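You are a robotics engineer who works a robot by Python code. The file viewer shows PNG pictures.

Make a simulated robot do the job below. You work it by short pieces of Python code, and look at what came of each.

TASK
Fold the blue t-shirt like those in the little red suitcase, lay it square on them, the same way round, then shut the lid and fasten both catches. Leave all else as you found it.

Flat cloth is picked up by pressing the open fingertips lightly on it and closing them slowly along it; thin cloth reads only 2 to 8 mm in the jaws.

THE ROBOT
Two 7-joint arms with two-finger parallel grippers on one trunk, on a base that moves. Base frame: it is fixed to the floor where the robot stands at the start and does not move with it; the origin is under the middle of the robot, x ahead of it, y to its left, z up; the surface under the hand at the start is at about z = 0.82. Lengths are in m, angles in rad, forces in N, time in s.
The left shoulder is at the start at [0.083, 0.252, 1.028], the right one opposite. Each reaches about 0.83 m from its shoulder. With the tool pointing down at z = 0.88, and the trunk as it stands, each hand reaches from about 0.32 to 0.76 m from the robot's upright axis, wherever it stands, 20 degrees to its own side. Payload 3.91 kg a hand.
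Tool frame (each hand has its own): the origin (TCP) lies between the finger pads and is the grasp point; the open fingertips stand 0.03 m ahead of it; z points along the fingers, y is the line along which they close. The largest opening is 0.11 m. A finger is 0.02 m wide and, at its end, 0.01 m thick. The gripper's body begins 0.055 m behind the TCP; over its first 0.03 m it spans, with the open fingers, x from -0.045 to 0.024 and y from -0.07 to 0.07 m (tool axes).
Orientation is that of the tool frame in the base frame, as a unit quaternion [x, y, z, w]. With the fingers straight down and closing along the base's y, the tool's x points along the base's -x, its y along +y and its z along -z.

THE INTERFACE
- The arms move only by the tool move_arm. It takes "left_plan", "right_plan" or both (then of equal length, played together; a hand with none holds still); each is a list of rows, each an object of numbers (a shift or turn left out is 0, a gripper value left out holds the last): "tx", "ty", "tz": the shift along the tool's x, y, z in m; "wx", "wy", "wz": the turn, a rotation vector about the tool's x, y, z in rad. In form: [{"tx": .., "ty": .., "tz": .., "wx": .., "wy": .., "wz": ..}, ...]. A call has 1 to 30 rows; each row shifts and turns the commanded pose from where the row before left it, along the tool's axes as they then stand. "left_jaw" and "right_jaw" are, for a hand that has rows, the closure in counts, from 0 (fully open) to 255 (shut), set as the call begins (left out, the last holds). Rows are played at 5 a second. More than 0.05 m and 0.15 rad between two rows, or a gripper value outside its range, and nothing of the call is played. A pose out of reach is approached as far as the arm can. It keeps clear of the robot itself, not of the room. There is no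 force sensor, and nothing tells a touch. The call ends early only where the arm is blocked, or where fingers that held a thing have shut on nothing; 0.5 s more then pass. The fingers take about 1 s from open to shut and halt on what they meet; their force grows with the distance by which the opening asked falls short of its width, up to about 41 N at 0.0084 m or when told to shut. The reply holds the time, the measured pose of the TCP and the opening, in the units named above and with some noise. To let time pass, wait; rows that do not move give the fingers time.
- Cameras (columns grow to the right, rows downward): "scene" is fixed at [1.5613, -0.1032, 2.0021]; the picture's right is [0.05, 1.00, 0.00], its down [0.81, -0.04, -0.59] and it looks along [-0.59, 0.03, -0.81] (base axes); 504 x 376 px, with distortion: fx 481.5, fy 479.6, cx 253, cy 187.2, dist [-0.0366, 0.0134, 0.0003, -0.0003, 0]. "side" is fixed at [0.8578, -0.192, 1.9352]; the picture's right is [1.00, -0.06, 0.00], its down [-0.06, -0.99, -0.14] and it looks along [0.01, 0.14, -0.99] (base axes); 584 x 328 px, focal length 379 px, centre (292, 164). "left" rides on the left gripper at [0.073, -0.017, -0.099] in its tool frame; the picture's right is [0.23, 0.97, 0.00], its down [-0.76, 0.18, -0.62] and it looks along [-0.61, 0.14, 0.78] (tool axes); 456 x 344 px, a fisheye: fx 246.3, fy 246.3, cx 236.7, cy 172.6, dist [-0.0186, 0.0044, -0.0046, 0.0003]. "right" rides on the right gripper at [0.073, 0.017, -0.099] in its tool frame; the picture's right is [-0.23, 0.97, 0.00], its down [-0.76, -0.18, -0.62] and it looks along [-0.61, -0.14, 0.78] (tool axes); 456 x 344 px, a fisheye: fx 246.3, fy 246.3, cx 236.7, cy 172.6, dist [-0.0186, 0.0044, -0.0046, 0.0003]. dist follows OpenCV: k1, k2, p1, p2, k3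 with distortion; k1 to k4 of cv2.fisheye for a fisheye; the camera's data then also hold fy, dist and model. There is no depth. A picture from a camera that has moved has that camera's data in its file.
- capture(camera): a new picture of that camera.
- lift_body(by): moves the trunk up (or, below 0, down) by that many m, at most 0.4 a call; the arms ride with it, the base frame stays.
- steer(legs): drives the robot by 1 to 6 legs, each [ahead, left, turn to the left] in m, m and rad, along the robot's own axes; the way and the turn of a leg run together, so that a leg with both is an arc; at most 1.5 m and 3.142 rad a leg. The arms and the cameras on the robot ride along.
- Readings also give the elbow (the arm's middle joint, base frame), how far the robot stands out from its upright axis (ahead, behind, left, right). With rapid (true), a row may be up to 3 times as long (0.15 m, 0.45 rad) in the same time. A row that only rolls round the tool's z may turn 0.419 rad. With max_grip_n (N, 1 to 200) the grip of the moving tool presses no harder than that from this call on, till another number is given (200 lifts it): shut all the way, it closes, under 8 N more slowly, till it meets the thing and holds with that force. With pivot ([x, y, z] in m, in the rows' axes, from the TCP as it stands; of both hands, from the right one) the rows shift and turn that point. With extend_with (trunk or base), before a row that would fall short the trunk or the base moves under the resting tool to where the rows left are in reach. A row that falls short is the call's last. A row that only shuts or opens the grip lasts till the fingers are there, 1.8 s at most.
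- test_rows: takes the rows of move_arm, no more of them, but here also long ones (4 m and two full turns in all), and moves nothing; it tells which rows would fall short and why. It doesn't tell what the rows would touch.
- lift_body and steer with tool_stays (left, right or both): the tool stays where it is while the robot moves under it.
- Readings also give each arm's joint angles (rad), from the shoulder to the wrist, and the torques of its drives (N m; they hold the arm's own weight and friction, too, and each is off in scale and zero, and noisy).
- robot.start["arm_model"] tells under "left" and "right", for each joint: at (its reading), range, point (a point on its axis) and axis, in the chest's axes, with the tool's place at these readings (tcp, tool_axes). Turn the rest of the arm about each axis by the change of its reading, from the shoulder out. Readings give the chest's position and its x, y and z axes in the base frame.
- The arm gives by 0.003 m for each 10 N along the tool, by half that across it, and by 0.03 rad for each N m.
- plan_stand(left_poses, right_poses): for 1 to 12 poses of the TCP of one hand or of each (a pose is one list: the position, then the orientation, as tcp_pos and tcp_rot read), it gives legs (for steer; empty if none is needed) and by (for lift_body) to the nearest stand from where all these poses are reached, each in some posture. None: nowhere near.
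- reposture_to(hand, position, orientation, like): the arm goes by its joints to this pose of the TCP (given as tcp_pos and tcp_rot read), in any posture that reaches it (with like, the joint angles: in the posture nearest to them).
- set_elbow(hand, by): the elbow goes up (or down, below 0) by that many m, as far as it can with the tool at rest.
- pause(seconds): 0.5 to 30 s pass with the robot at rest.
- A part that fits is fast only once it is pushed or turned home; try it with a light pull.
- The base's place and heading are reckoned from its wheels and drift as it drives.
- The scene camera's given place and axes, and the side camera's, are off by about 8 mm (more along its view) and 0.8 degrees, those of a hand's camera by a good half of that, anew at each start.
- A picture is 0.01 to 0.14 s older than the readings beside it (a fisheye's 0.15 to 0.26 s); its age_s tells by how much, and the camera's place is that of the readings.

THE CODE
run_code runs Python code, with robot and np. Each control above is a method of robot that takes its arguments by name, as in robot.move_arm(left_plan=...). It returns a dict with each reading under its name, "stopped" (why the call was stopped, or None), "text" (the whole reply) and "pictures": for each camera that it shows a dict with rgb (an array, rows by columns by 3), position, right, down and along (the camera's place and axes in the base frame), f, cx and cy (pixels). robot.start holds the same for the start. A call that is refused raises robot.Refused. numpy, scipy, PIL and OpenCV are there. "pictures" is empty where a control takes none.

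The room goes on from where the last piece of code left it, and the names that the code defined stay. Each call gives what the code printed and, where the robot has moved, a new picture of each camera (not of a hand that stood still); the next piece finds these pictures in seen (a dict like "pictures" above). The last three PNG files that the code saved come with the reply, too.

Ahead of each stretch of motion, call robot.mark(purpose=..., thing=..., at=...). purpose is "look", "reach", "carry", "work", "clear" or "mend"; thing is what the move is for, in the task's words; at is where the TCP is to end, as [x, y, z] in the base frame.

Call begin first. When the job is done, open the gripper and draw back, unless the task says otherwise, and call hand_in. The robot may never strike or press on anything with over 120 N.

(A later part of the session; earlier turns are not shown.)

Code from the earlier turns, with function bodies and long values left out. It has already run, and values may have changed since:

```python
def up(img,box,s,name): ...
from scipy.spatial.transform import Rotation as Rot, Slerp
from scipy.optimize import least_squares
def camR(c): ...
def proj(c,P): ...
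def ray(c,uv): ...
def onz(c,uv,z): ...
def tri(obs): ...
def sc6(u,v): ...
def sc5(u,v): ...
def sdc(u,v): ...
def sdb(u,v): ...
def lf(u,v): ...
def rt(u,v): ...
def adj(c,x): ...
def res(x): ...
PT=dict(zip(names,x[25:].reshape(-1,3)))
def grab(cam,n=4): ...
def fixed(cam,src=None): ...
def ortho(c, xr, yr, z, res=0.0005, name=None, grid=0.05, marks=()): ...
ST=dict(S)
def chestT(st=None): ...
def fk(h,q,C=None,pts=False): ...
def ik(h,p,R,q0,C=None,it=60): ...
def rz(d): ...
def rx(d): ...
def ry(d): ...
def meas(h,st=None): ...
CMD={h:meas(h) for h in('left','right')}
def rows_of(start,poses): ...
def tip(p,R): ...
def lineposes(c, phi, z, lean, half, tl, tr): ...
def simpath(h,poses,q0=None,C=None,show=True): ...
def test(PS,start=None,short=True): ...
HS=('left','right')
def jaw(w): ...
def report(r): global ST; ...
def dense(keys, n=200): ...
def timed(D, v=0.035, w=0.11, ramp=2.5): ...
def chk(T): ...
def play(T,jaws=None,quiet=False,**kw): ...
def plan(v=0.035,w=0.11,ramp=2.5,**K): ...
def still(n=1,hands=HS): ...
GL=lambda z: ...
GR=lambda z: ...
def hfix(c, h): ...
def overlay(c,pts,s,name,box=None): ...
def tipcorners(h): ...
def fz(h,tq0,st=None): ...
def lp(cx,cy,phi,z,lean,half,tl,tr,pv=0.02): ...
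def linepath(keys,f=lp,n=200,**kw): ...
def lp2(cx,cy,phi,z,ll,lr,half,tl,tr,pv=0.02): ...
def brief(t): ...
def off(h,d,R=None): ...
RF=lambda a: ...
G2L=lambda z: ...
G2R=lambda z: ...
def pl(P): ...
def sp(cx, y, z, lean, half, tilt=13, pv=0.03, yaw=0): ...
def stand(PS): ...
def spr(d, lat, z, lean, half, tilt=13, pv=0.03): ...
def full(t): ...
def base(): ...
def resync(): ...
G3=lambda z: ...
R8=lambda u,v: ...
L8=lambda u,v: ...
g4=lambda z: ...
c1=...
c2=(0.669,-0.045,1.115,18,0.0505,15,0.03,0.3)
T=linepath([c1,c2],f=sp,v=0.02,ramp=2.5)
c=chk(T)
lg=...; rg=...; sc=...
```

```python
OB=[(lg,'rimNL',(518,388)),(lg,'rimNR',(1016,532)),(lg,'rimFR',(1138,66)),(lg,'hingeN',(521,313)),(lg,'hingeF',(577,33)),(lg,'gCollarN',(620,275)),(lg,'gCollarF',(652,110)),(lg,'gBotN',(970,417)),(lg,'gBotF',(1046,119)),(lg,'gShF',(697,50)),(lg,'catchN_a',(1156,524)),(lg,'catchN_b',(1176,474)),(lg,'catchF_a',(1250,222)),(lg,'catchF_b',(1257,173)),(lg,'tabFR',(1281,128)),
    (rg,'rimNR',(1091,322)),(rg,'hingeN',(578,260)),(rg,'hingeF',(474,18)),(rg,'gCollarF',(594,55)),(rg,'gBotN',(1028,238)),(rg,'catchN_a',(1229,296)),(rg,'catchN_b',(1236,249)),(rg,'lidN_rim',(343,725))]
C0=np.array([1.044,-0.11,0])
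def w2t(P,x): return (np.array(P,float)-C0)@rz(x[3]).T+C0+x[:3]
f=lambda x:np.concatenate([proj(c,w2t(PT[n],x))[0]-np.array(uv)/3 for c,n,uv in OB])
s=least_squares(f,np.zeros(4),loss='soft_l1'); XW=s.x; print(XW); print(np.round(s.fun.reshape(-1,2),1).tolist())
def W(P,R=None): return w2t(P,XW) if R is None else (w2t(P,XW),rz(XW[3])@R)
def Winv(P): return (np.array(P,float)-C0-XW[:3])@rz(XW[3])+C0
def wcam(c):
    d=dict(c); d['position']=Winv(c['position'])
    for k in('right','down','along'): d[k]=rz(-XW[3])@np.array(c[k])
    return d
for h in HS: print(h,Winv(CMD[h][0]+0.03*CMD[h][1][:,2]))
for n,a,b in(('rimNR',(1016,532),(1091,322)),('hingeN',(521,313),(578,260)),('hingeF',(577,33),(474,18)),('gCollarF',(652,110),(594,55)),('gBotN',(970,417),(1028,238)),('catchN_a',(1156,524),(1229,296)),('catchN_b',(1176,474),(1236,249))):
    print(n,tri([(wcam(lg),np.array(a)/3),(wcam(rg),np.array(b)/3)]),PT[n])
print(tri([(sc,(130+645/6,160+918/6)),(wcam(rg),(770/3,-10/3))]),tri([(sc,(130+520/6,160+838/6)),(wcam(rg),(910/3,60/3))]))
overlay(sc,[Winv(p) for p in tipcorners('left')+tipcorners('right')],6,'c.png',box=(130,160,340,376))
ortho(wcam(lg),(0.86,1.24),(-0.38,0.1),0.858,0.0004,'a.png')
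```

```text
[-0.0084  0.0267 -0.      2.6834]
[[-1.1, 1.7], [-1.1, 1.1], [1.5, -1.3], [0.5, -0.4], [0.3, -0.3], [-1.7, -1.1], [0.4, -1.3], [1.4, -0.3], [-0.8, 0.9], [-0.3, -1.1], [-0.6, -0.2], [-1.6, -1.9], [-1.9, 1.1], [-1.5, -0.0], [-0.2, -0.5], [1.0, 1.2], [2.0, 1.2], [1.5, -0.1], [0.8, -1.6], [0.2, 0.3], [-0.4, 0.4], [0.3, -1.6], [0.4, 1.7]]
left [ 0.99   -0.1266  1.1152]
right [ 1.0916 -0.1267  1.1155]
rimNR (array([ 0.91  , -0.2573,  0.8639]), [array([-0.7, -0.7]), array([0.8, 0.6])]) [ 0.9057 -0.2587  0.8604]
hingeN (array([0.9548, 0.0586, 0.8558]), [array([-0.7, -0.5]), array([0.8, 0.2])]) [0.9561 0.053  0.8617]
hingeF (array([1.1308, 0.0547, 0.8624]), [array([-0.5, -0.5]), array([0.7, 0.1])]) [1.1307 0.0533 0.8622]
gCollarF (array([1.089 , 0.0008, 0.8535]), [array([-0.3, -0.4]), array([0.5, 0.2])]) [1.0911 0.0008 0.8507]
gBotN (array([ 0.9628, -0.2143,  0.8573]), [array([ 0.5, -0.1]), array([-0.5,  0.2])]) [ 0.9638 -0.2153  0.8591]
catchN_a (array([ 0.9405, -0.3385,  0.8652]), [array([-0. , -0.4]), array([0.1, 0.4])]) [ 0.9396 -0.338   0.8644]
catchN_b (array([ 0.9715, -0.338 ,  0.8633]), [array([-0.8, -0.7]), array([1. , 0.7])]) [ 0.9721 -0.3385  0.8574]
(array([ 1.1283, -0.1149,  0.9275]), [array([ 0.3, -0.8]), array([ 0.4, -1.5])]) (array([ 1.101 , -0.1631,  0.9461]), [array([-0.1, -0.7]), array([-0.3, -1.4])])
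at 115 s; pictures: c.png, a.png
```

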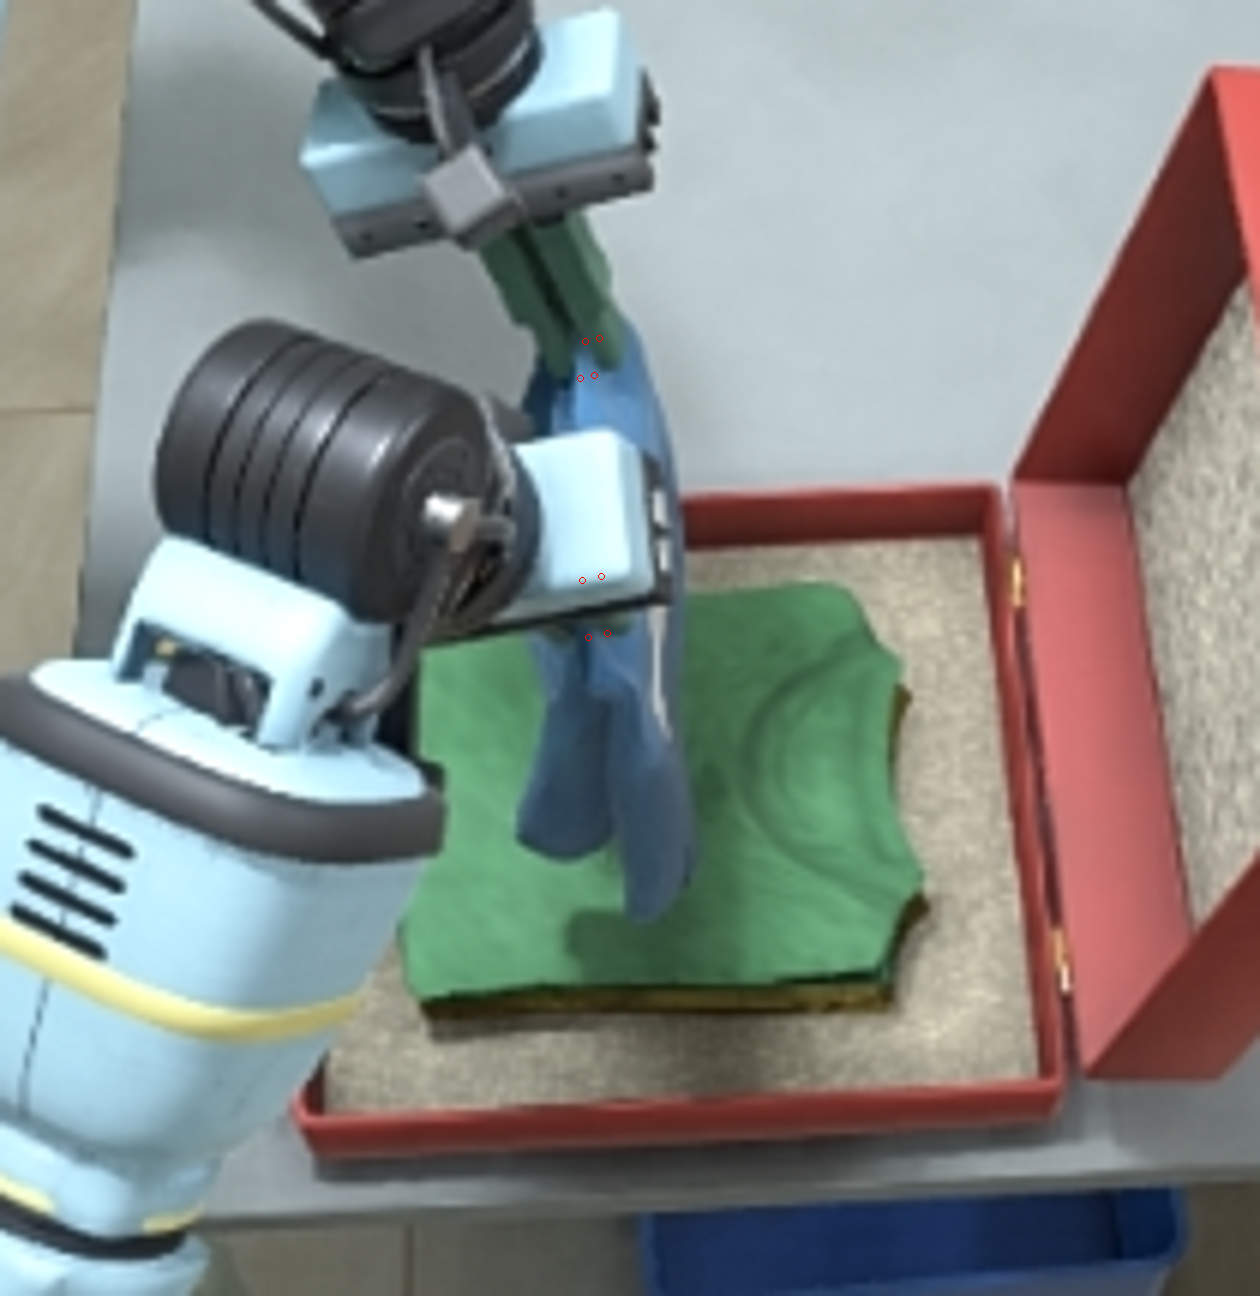

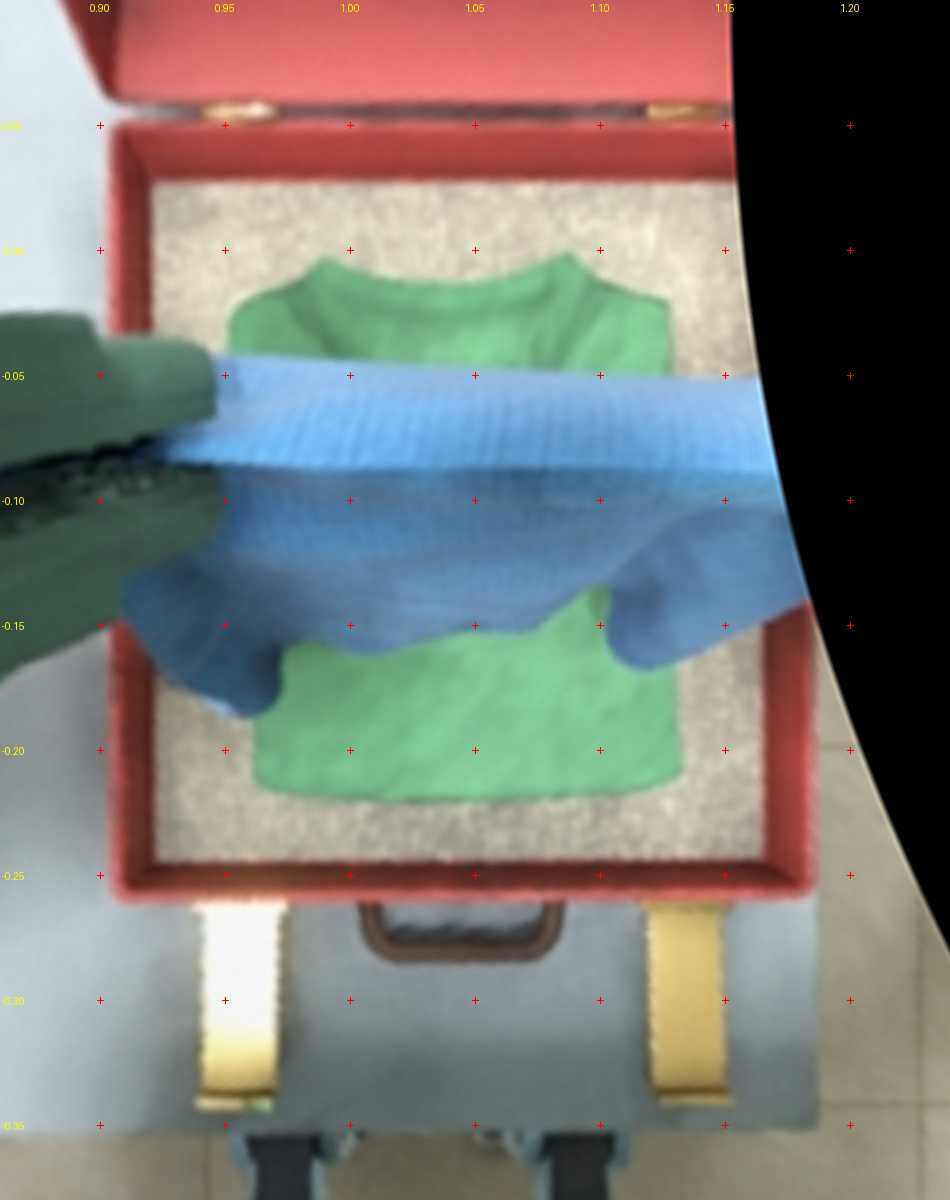

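```python
def spw(*a): return tuple(W(p,R) for p,R in sp(*a))
d0=(1.0408,-0.1266,1.1153,18,0.0505,15,0.03,0.0)
print([np.round(a[0]-CMD[h][0],4) for a,h in zip(spw(*d0),HS)],[Rot.from_matrix(a[1]@CMD[h][1].T).as_rotvec() for a,h in zip(spw(*d0),HS)])
dA=(1.040,0.043,1.092,28,0.0505,15,0.03,1.3)
dD=(1.043,-0.08,0.985,26,0.0505,15,0.03,1.3)
A=linepath([d0,(1.040,-0.03,1.113,24,0.0505,15,0.03,0.8),dA],f=spw,v=0.022,ramp=3)
B=linepath([dA,(1.0405,0.026,1.043,28,0.0505,15,0.03,1.3),(1.0415,-0.02,1.018,27,0.0505,15,0.03,1.3),dD],f=spw,v=0.016,ramp=2)
T={h:A[h]+[A[h][-1]]+B[h] for h in HS}
c=chk(T); print(len(T['left']),c[:400])
if 'every row' in c:
    r=play(T)
    rg=wcam(hfix(grab('right',2),'right')); lg=wcam(hfix(grab('left',2),'left')); sc=grab('scene',3); sd=grab('side',3)
    overlay(rg,[],3,'a.png'); overlay(lg,[],3,'b.png'); overlay(sc,[],6,'c.png',box=(150,200,340,360))
```

```text
[array([ 0.0004, -0.0001,  0.0002]), array([-0.0002,  0.0002, -0.0002])] [array([0.0011, 0.0024, 0.0077]), array([ 0.0016, -0.0005,  0.0106])]
25 every row is in reach
left tip [ 0.983  -0.0565  0.9846] err [ 0.0001  0.0005 -0.0003] [-0.003 -0.001 -0.001] open 0.0052 tq [13.18, 0.68, 8.99, -2.94, -0.31, -0.31, 0.0]
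right tip [ 1.0834 -0.0505  0.9846] err [-0.0001 -0.0007 -0.0004] [ 0.001  0.003 -0.003] open 0.0068 tq [16.03, -2.25, 7.6, -2.0, -0.43, 0.27, -0.16]
t 120.9 chest [1.0516, -0.5843, 0.982]
at 121 s; pictures: scene, right, left, side, a.png, b.png, c.png
```

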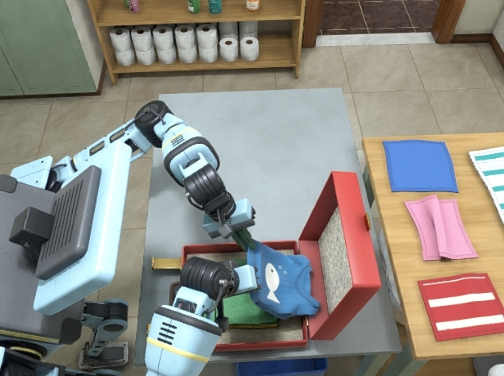

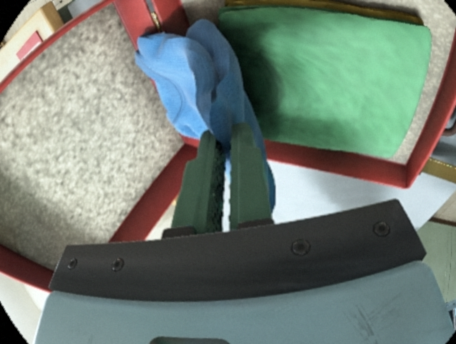

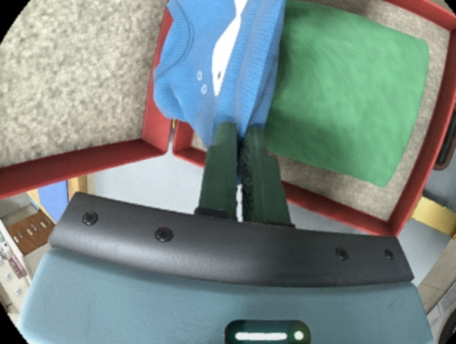

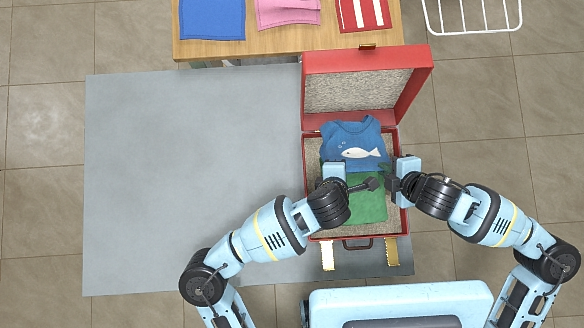

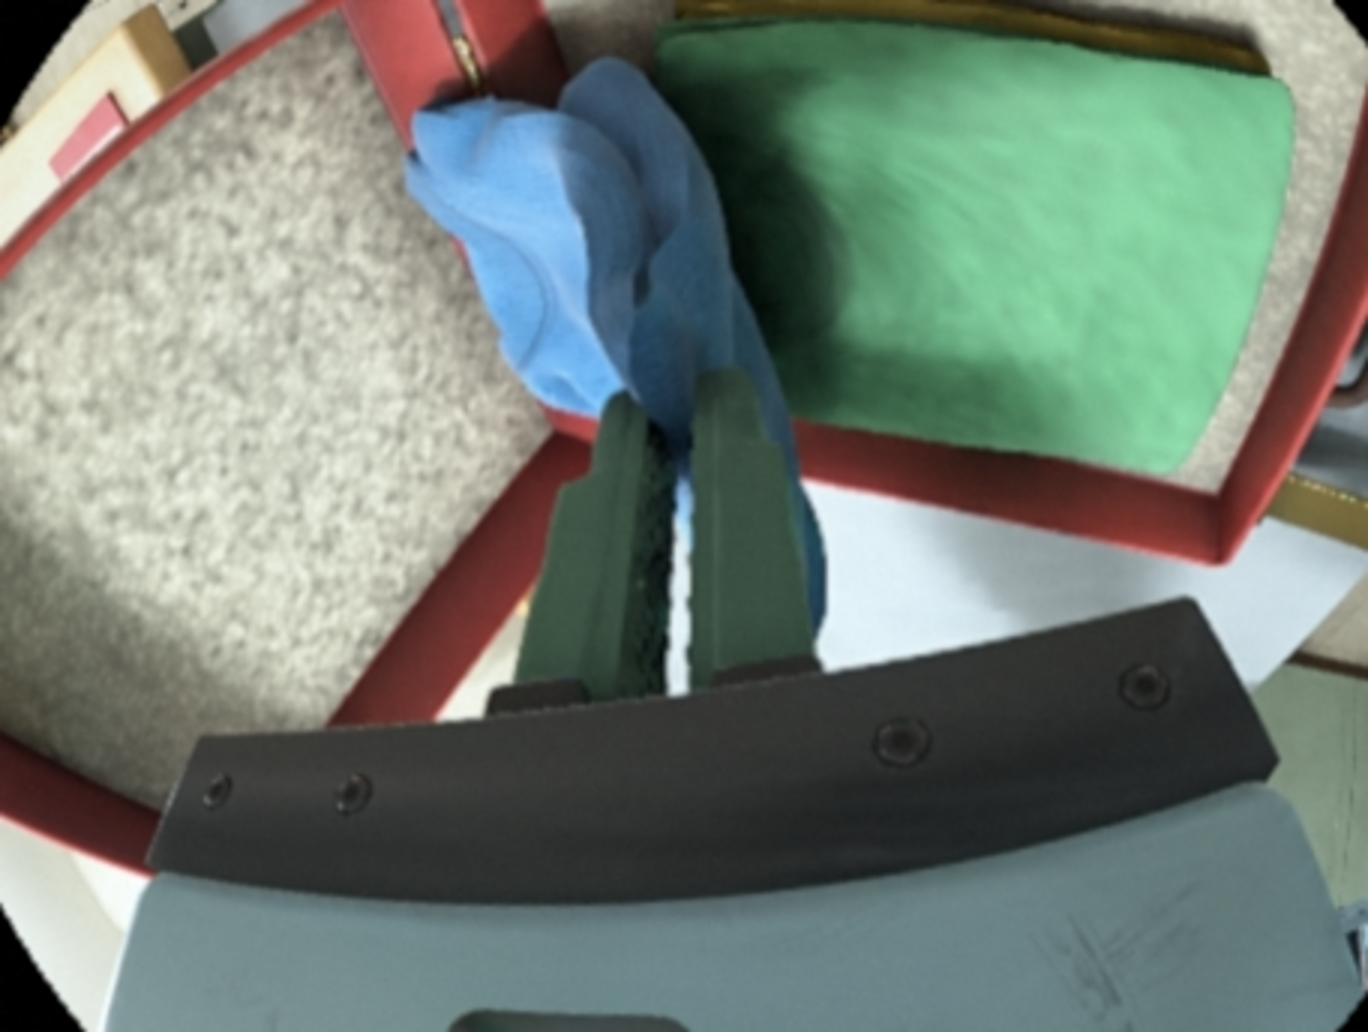

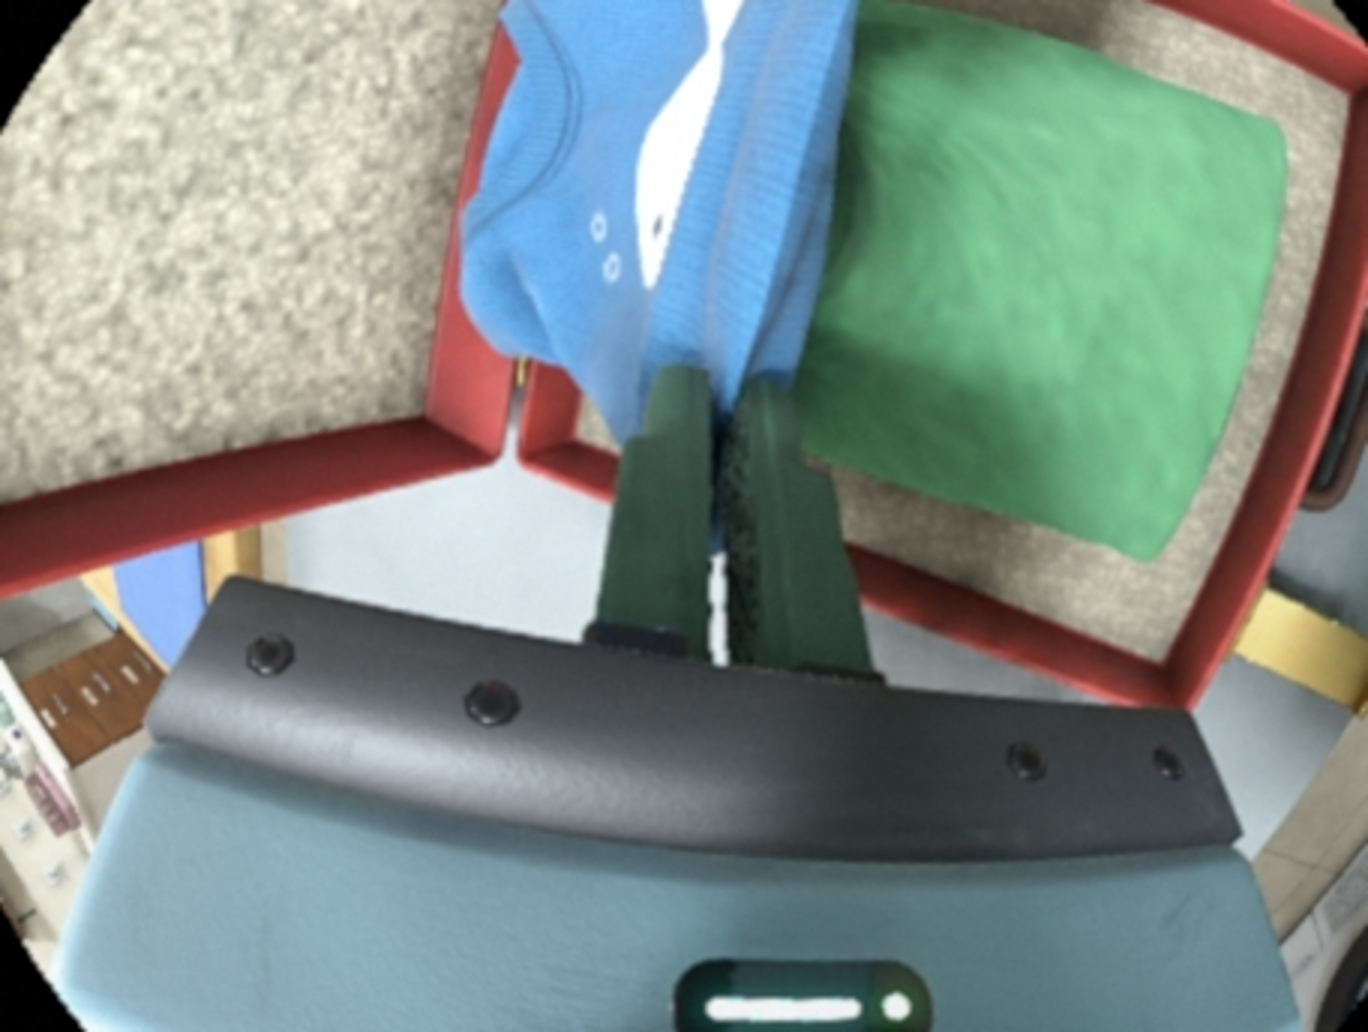

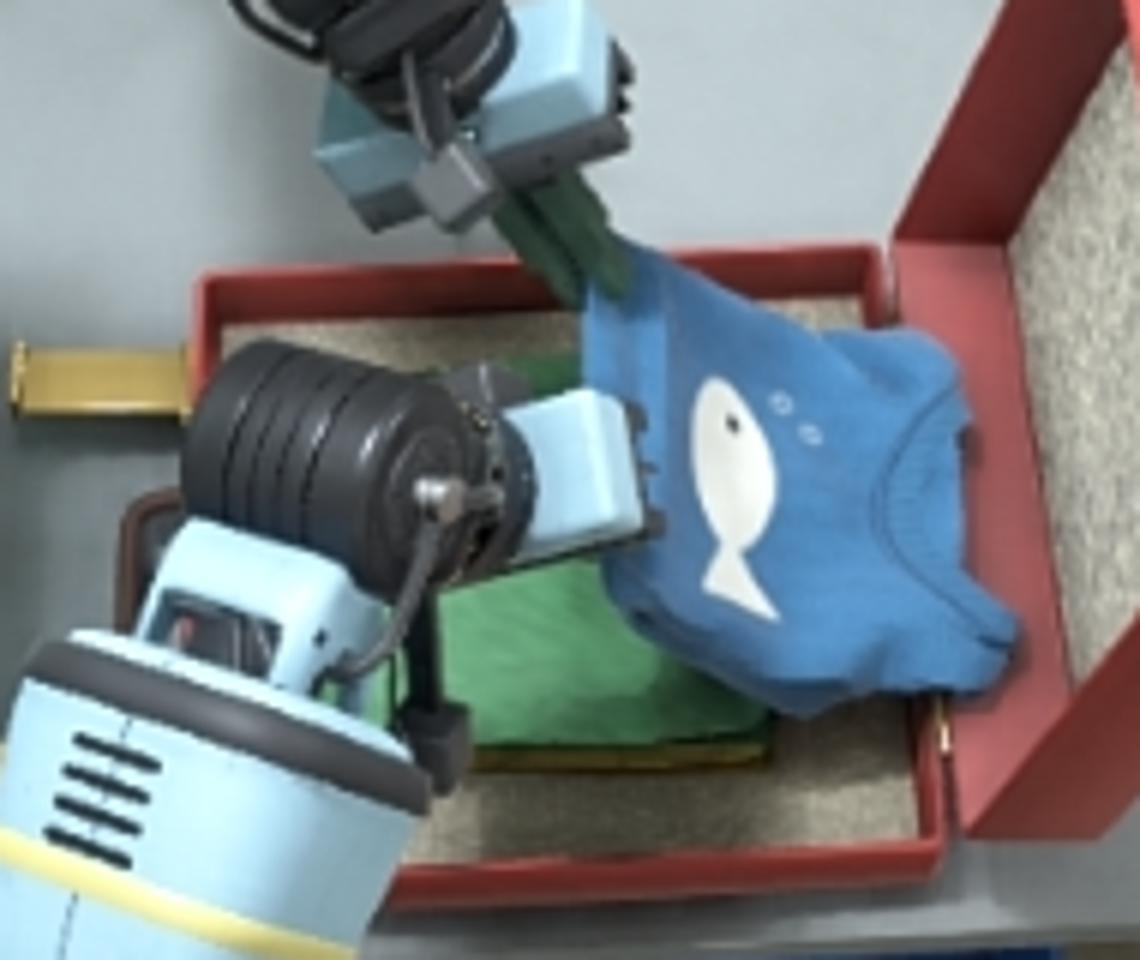

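```python
dF=(1.046,-0.196,0.880,33,0.0505,15,0.03,1.3)
T=linepath([dD,(1.0445,-0.135,0.935,29,0.0505,15,0.03,1.3),(1.0455,-0.175,0.897,32,0.0505,15,0.03,1.3),dF],f=spw,v=0.016,ramp=2)
c=chk(T); print(len(T['left']),c[:400])
if 'every row' in c:
    r=play(T)
    rg=wcam(hfix(grab('right',2),'right')); lg=wcam(hfix(grab('left',2),'left')); sc=grab('scene',3); sd=grab('side',3)
    GO=[PT[n] for n in('gCollarN','gCollarF','gBotN','gBotF','gShN','gShF')]
    overlay(rg,GO,3,'a.png'); ortho(sd,(0.88,1.22),(-0.3,0.1),0.872,0.0004,'b.png',marks=GO); ortho(sc,(0.88,1.22),(-0.3,0.1),0.872,0.0004,'c.png',marks=GO)
```

```text
13 every row is in reach
left tip [ 0.9919 -0.1723  0.8806] err [0.0008 0.0003 0.0006] [0.001 0.004 0.001] open 0.0056 tq [9.93, -0.05, 7.22, -2.72, 0.12, 0.14, -0.01]
right tip [ 1.0924 -0.1657  0.8798] err [ 0.0005 -0.0001 -0.0002] [-0.     0.004  0.001] open 0.0068 tq [12.3, -2.02, 6.64, -1.51, -0.29, 0.02, -0.18]
t 124.0 chest [1.0518, -0.5842, 0.9815]
at 124 s; pictures: scene, right, left, side, a.png, b.png, c.png
```

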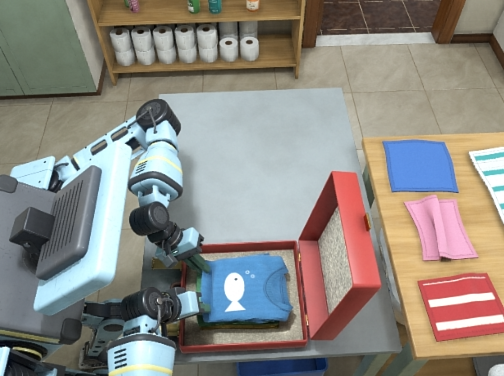

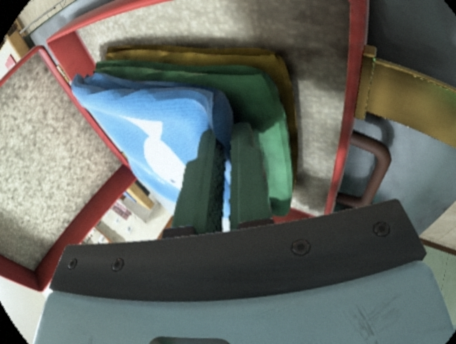

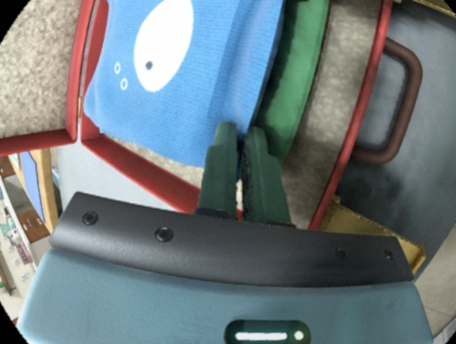

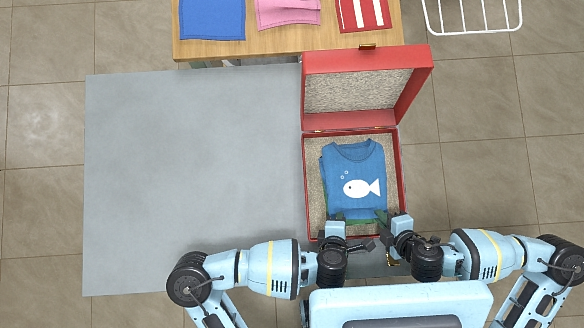

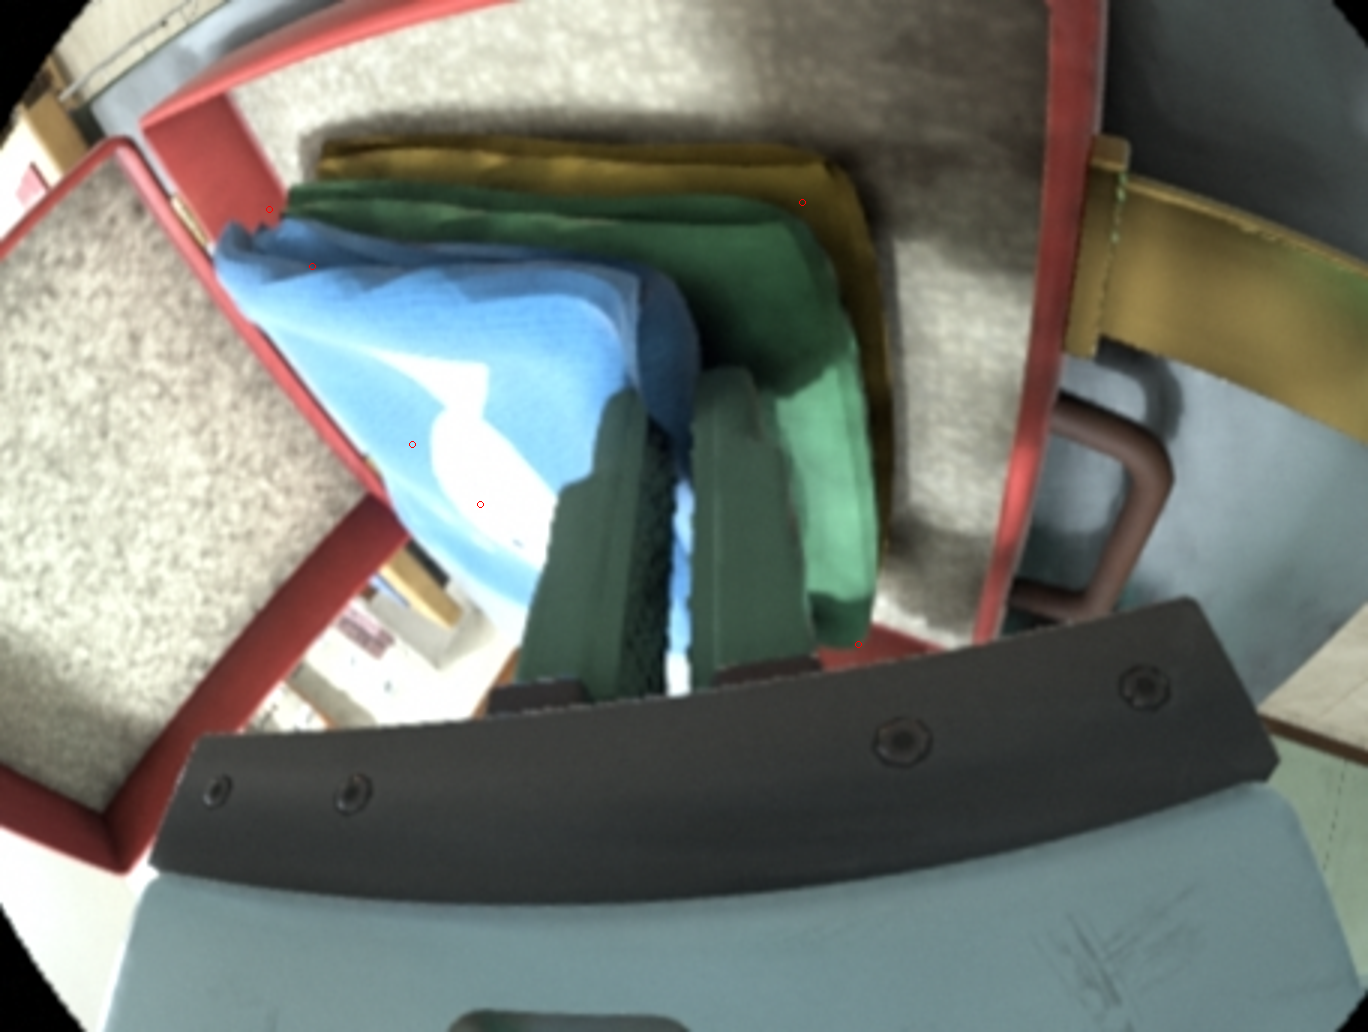

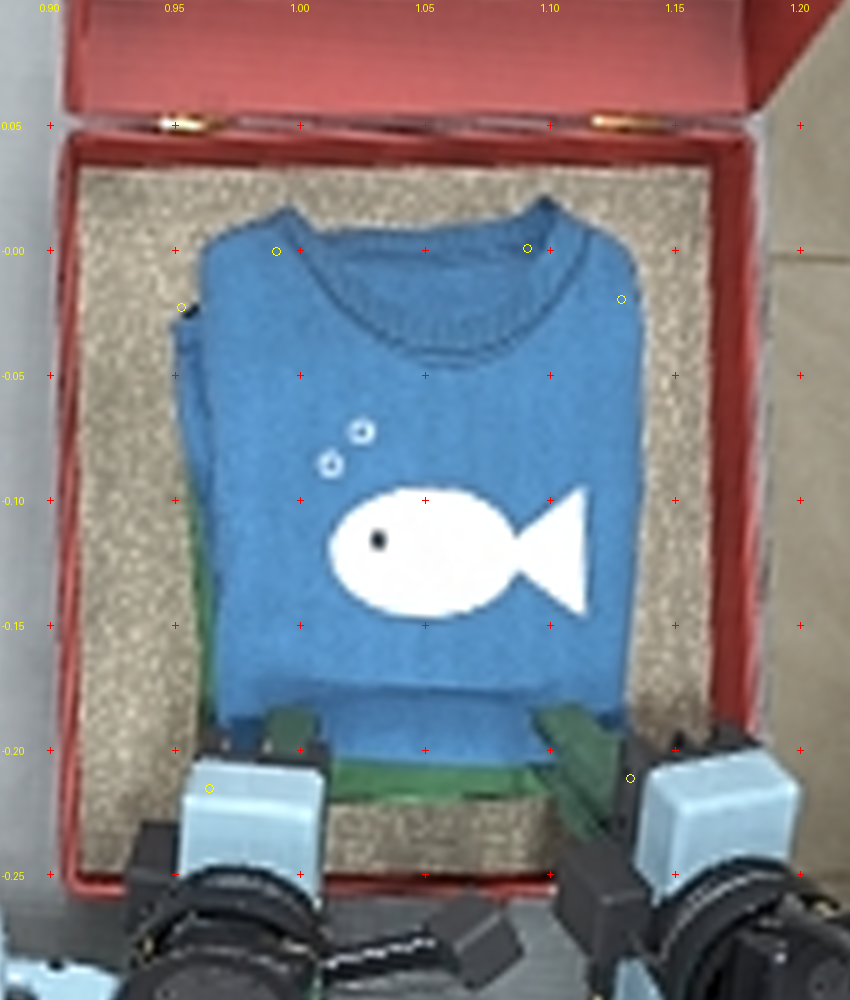

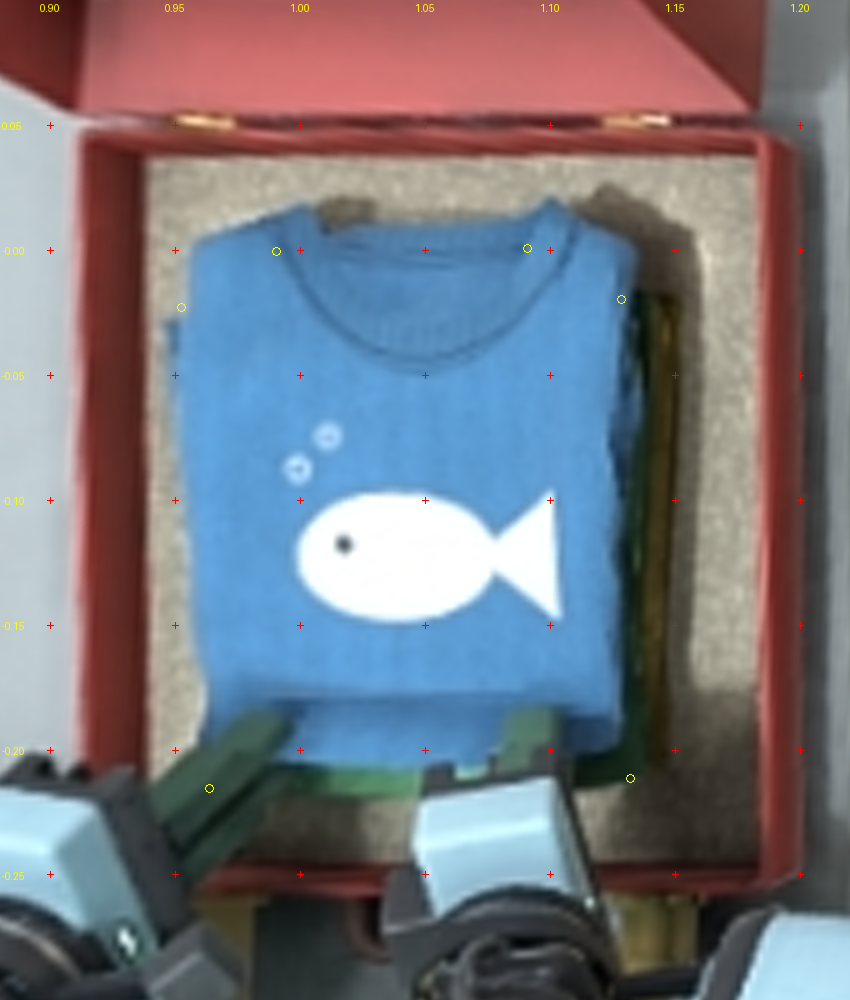

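```python
dG=(1.046,-0.212,0.877,33,0.0505,15,0.03,1.3)
T=linepath([dF,dG],f=spw,v=0.007,ramp=1)
c=chk(T); print(len(T['left']),c[:400])
if 'every row' in c:
    r=play(T)
    sd=grab('side',3); ortho(sd,(0.88,1.22),(-0.3,0.1),0.885,0.0004,'b.png',marks=GO)
    dH=(1.046,-0.238,0.915,28,0.054,15,0.03,1.3)
    T=linepath([dG,(1.046,-0.228,0.893,32,0.052,15,0.03,1.3),dH,(1.046,-0.235,0.965,18,0.06,15,0.03,1.3)],f=spw,v=0.018,ramp=2)
    T={h:[CMD[h]]*2+T[h] for h in HS}
    c=chk(T); print(len(T['left']),c[:400])
```

```text
4 every row is in reach
left tip [ 0.9919 -0.1879  0.8786] err [-0.0001  0.0006  0.0015] [ 0.005  0.003 -0.001] open 0.0058 tq [8.76, -0.56, 6.38, -2.06, 0.37, -0.04, 0.02]
right tip [ 1.0922 -0.1814  0.8777] err [-0.0004  0.0002  0.0006] [0.002 0.004 0.001] open 0.007 tq [11.7, -2.14, 6.42, -1.25, -0.11, 0.15, -0.18]
t 125.3 chest [1.0516, -0.584, 0.9807]
10 every row is in reach
at 125 s; pictures: scene, right, left, side, b.png
```

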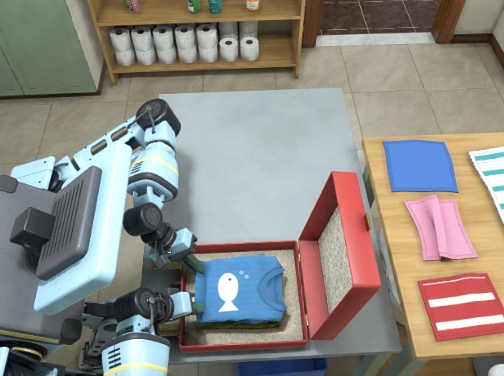

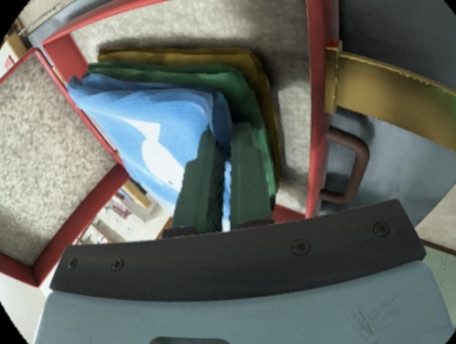

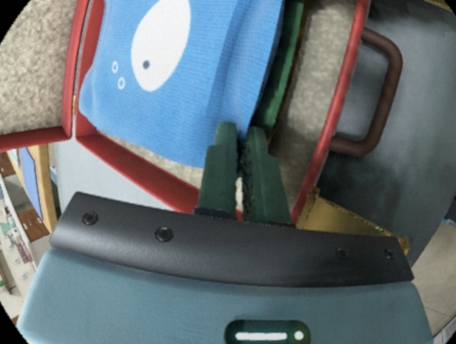

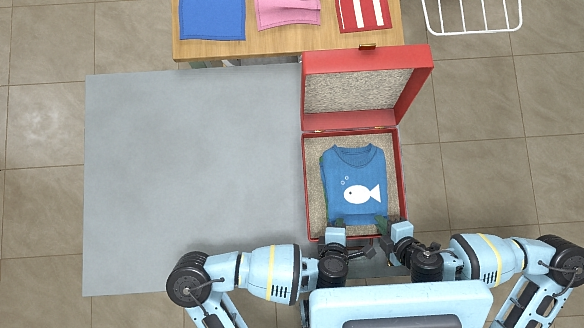

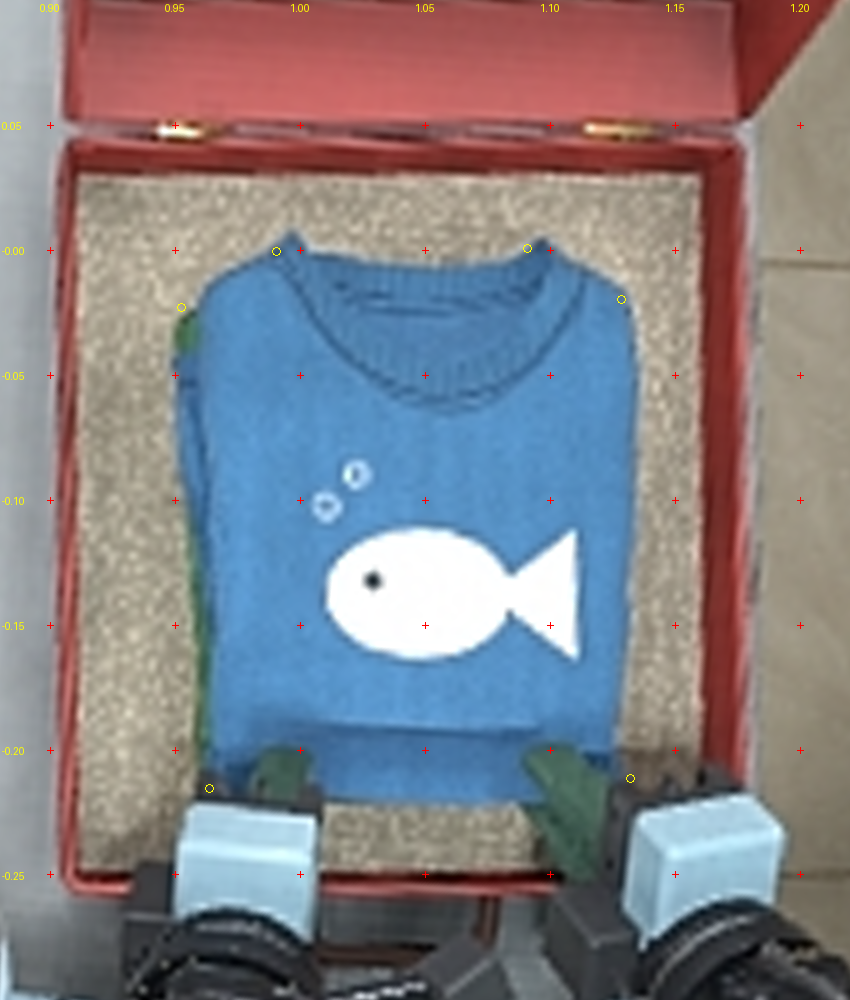

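```python
dG2=(1.046,-0.212,0.882,33,0.0505,15,0.03,1.3)
T=linepath([dG2,(1.046,-0.228,0.899,32,0.052,15,0.03,1.3),(1.046,-0.238,0.922,28,0.054,15,0.03,1.3),(1.046,-0.235,0.975,18,0.062,15,0.03,1.3)],f=spw,v=0.018,ramp=2)
P=spw(*dG2); T={h:[P[i]]*2+T[h] for i,h in enumerate(HS)}
c=chk(T); print(len(T['left']),c[:400])
if 'every row' in c:
    robot.mark(purpose='clear',thing='blue t-shirt',at=[float(a) for a in T['right'][-1][0]])
    r=play(T,{'left':jaw(0.024),'right':jaw(0.024)})
    rg=wcam(hfix(grab('right',2),'right')); lg=wcam(hfix(grab('left',2),'left')); sc=grab('scene',4); sd=grab('side',4)
    overlay(rg,[],3,'a.png'); ortho(sd,(0.88,1.22),(-0.3,0.1),0.885,0.0004,'b.png',marks=GO); overlay(lg,[],3,'c.png')
```

```text
10 every row is in reach
left tip [ 0.9822 -0.2128  0.9752] err [ 0.0005 -0.0005  0.0001] [ 0.001 -0.001  0.001] open 0.0238 tq [10.02, 0.82, 7.71, -4.19, -0.31, -0.43, -0.11]
right tip [ 1.1058 -0.204   0.9751] err [ 0.0005 -0.0002  0.    ] [0.001 0.001 0.001] open 0.024 tq [12.07, -2.65, 6.49, -2.59, -0.45, 0.33, -0.05]
t 127.9 chest [1.0517, -0.585, 0.9829]
at 128 s; pictures: scene, right, left, side, a.png, b.png, c.png
```

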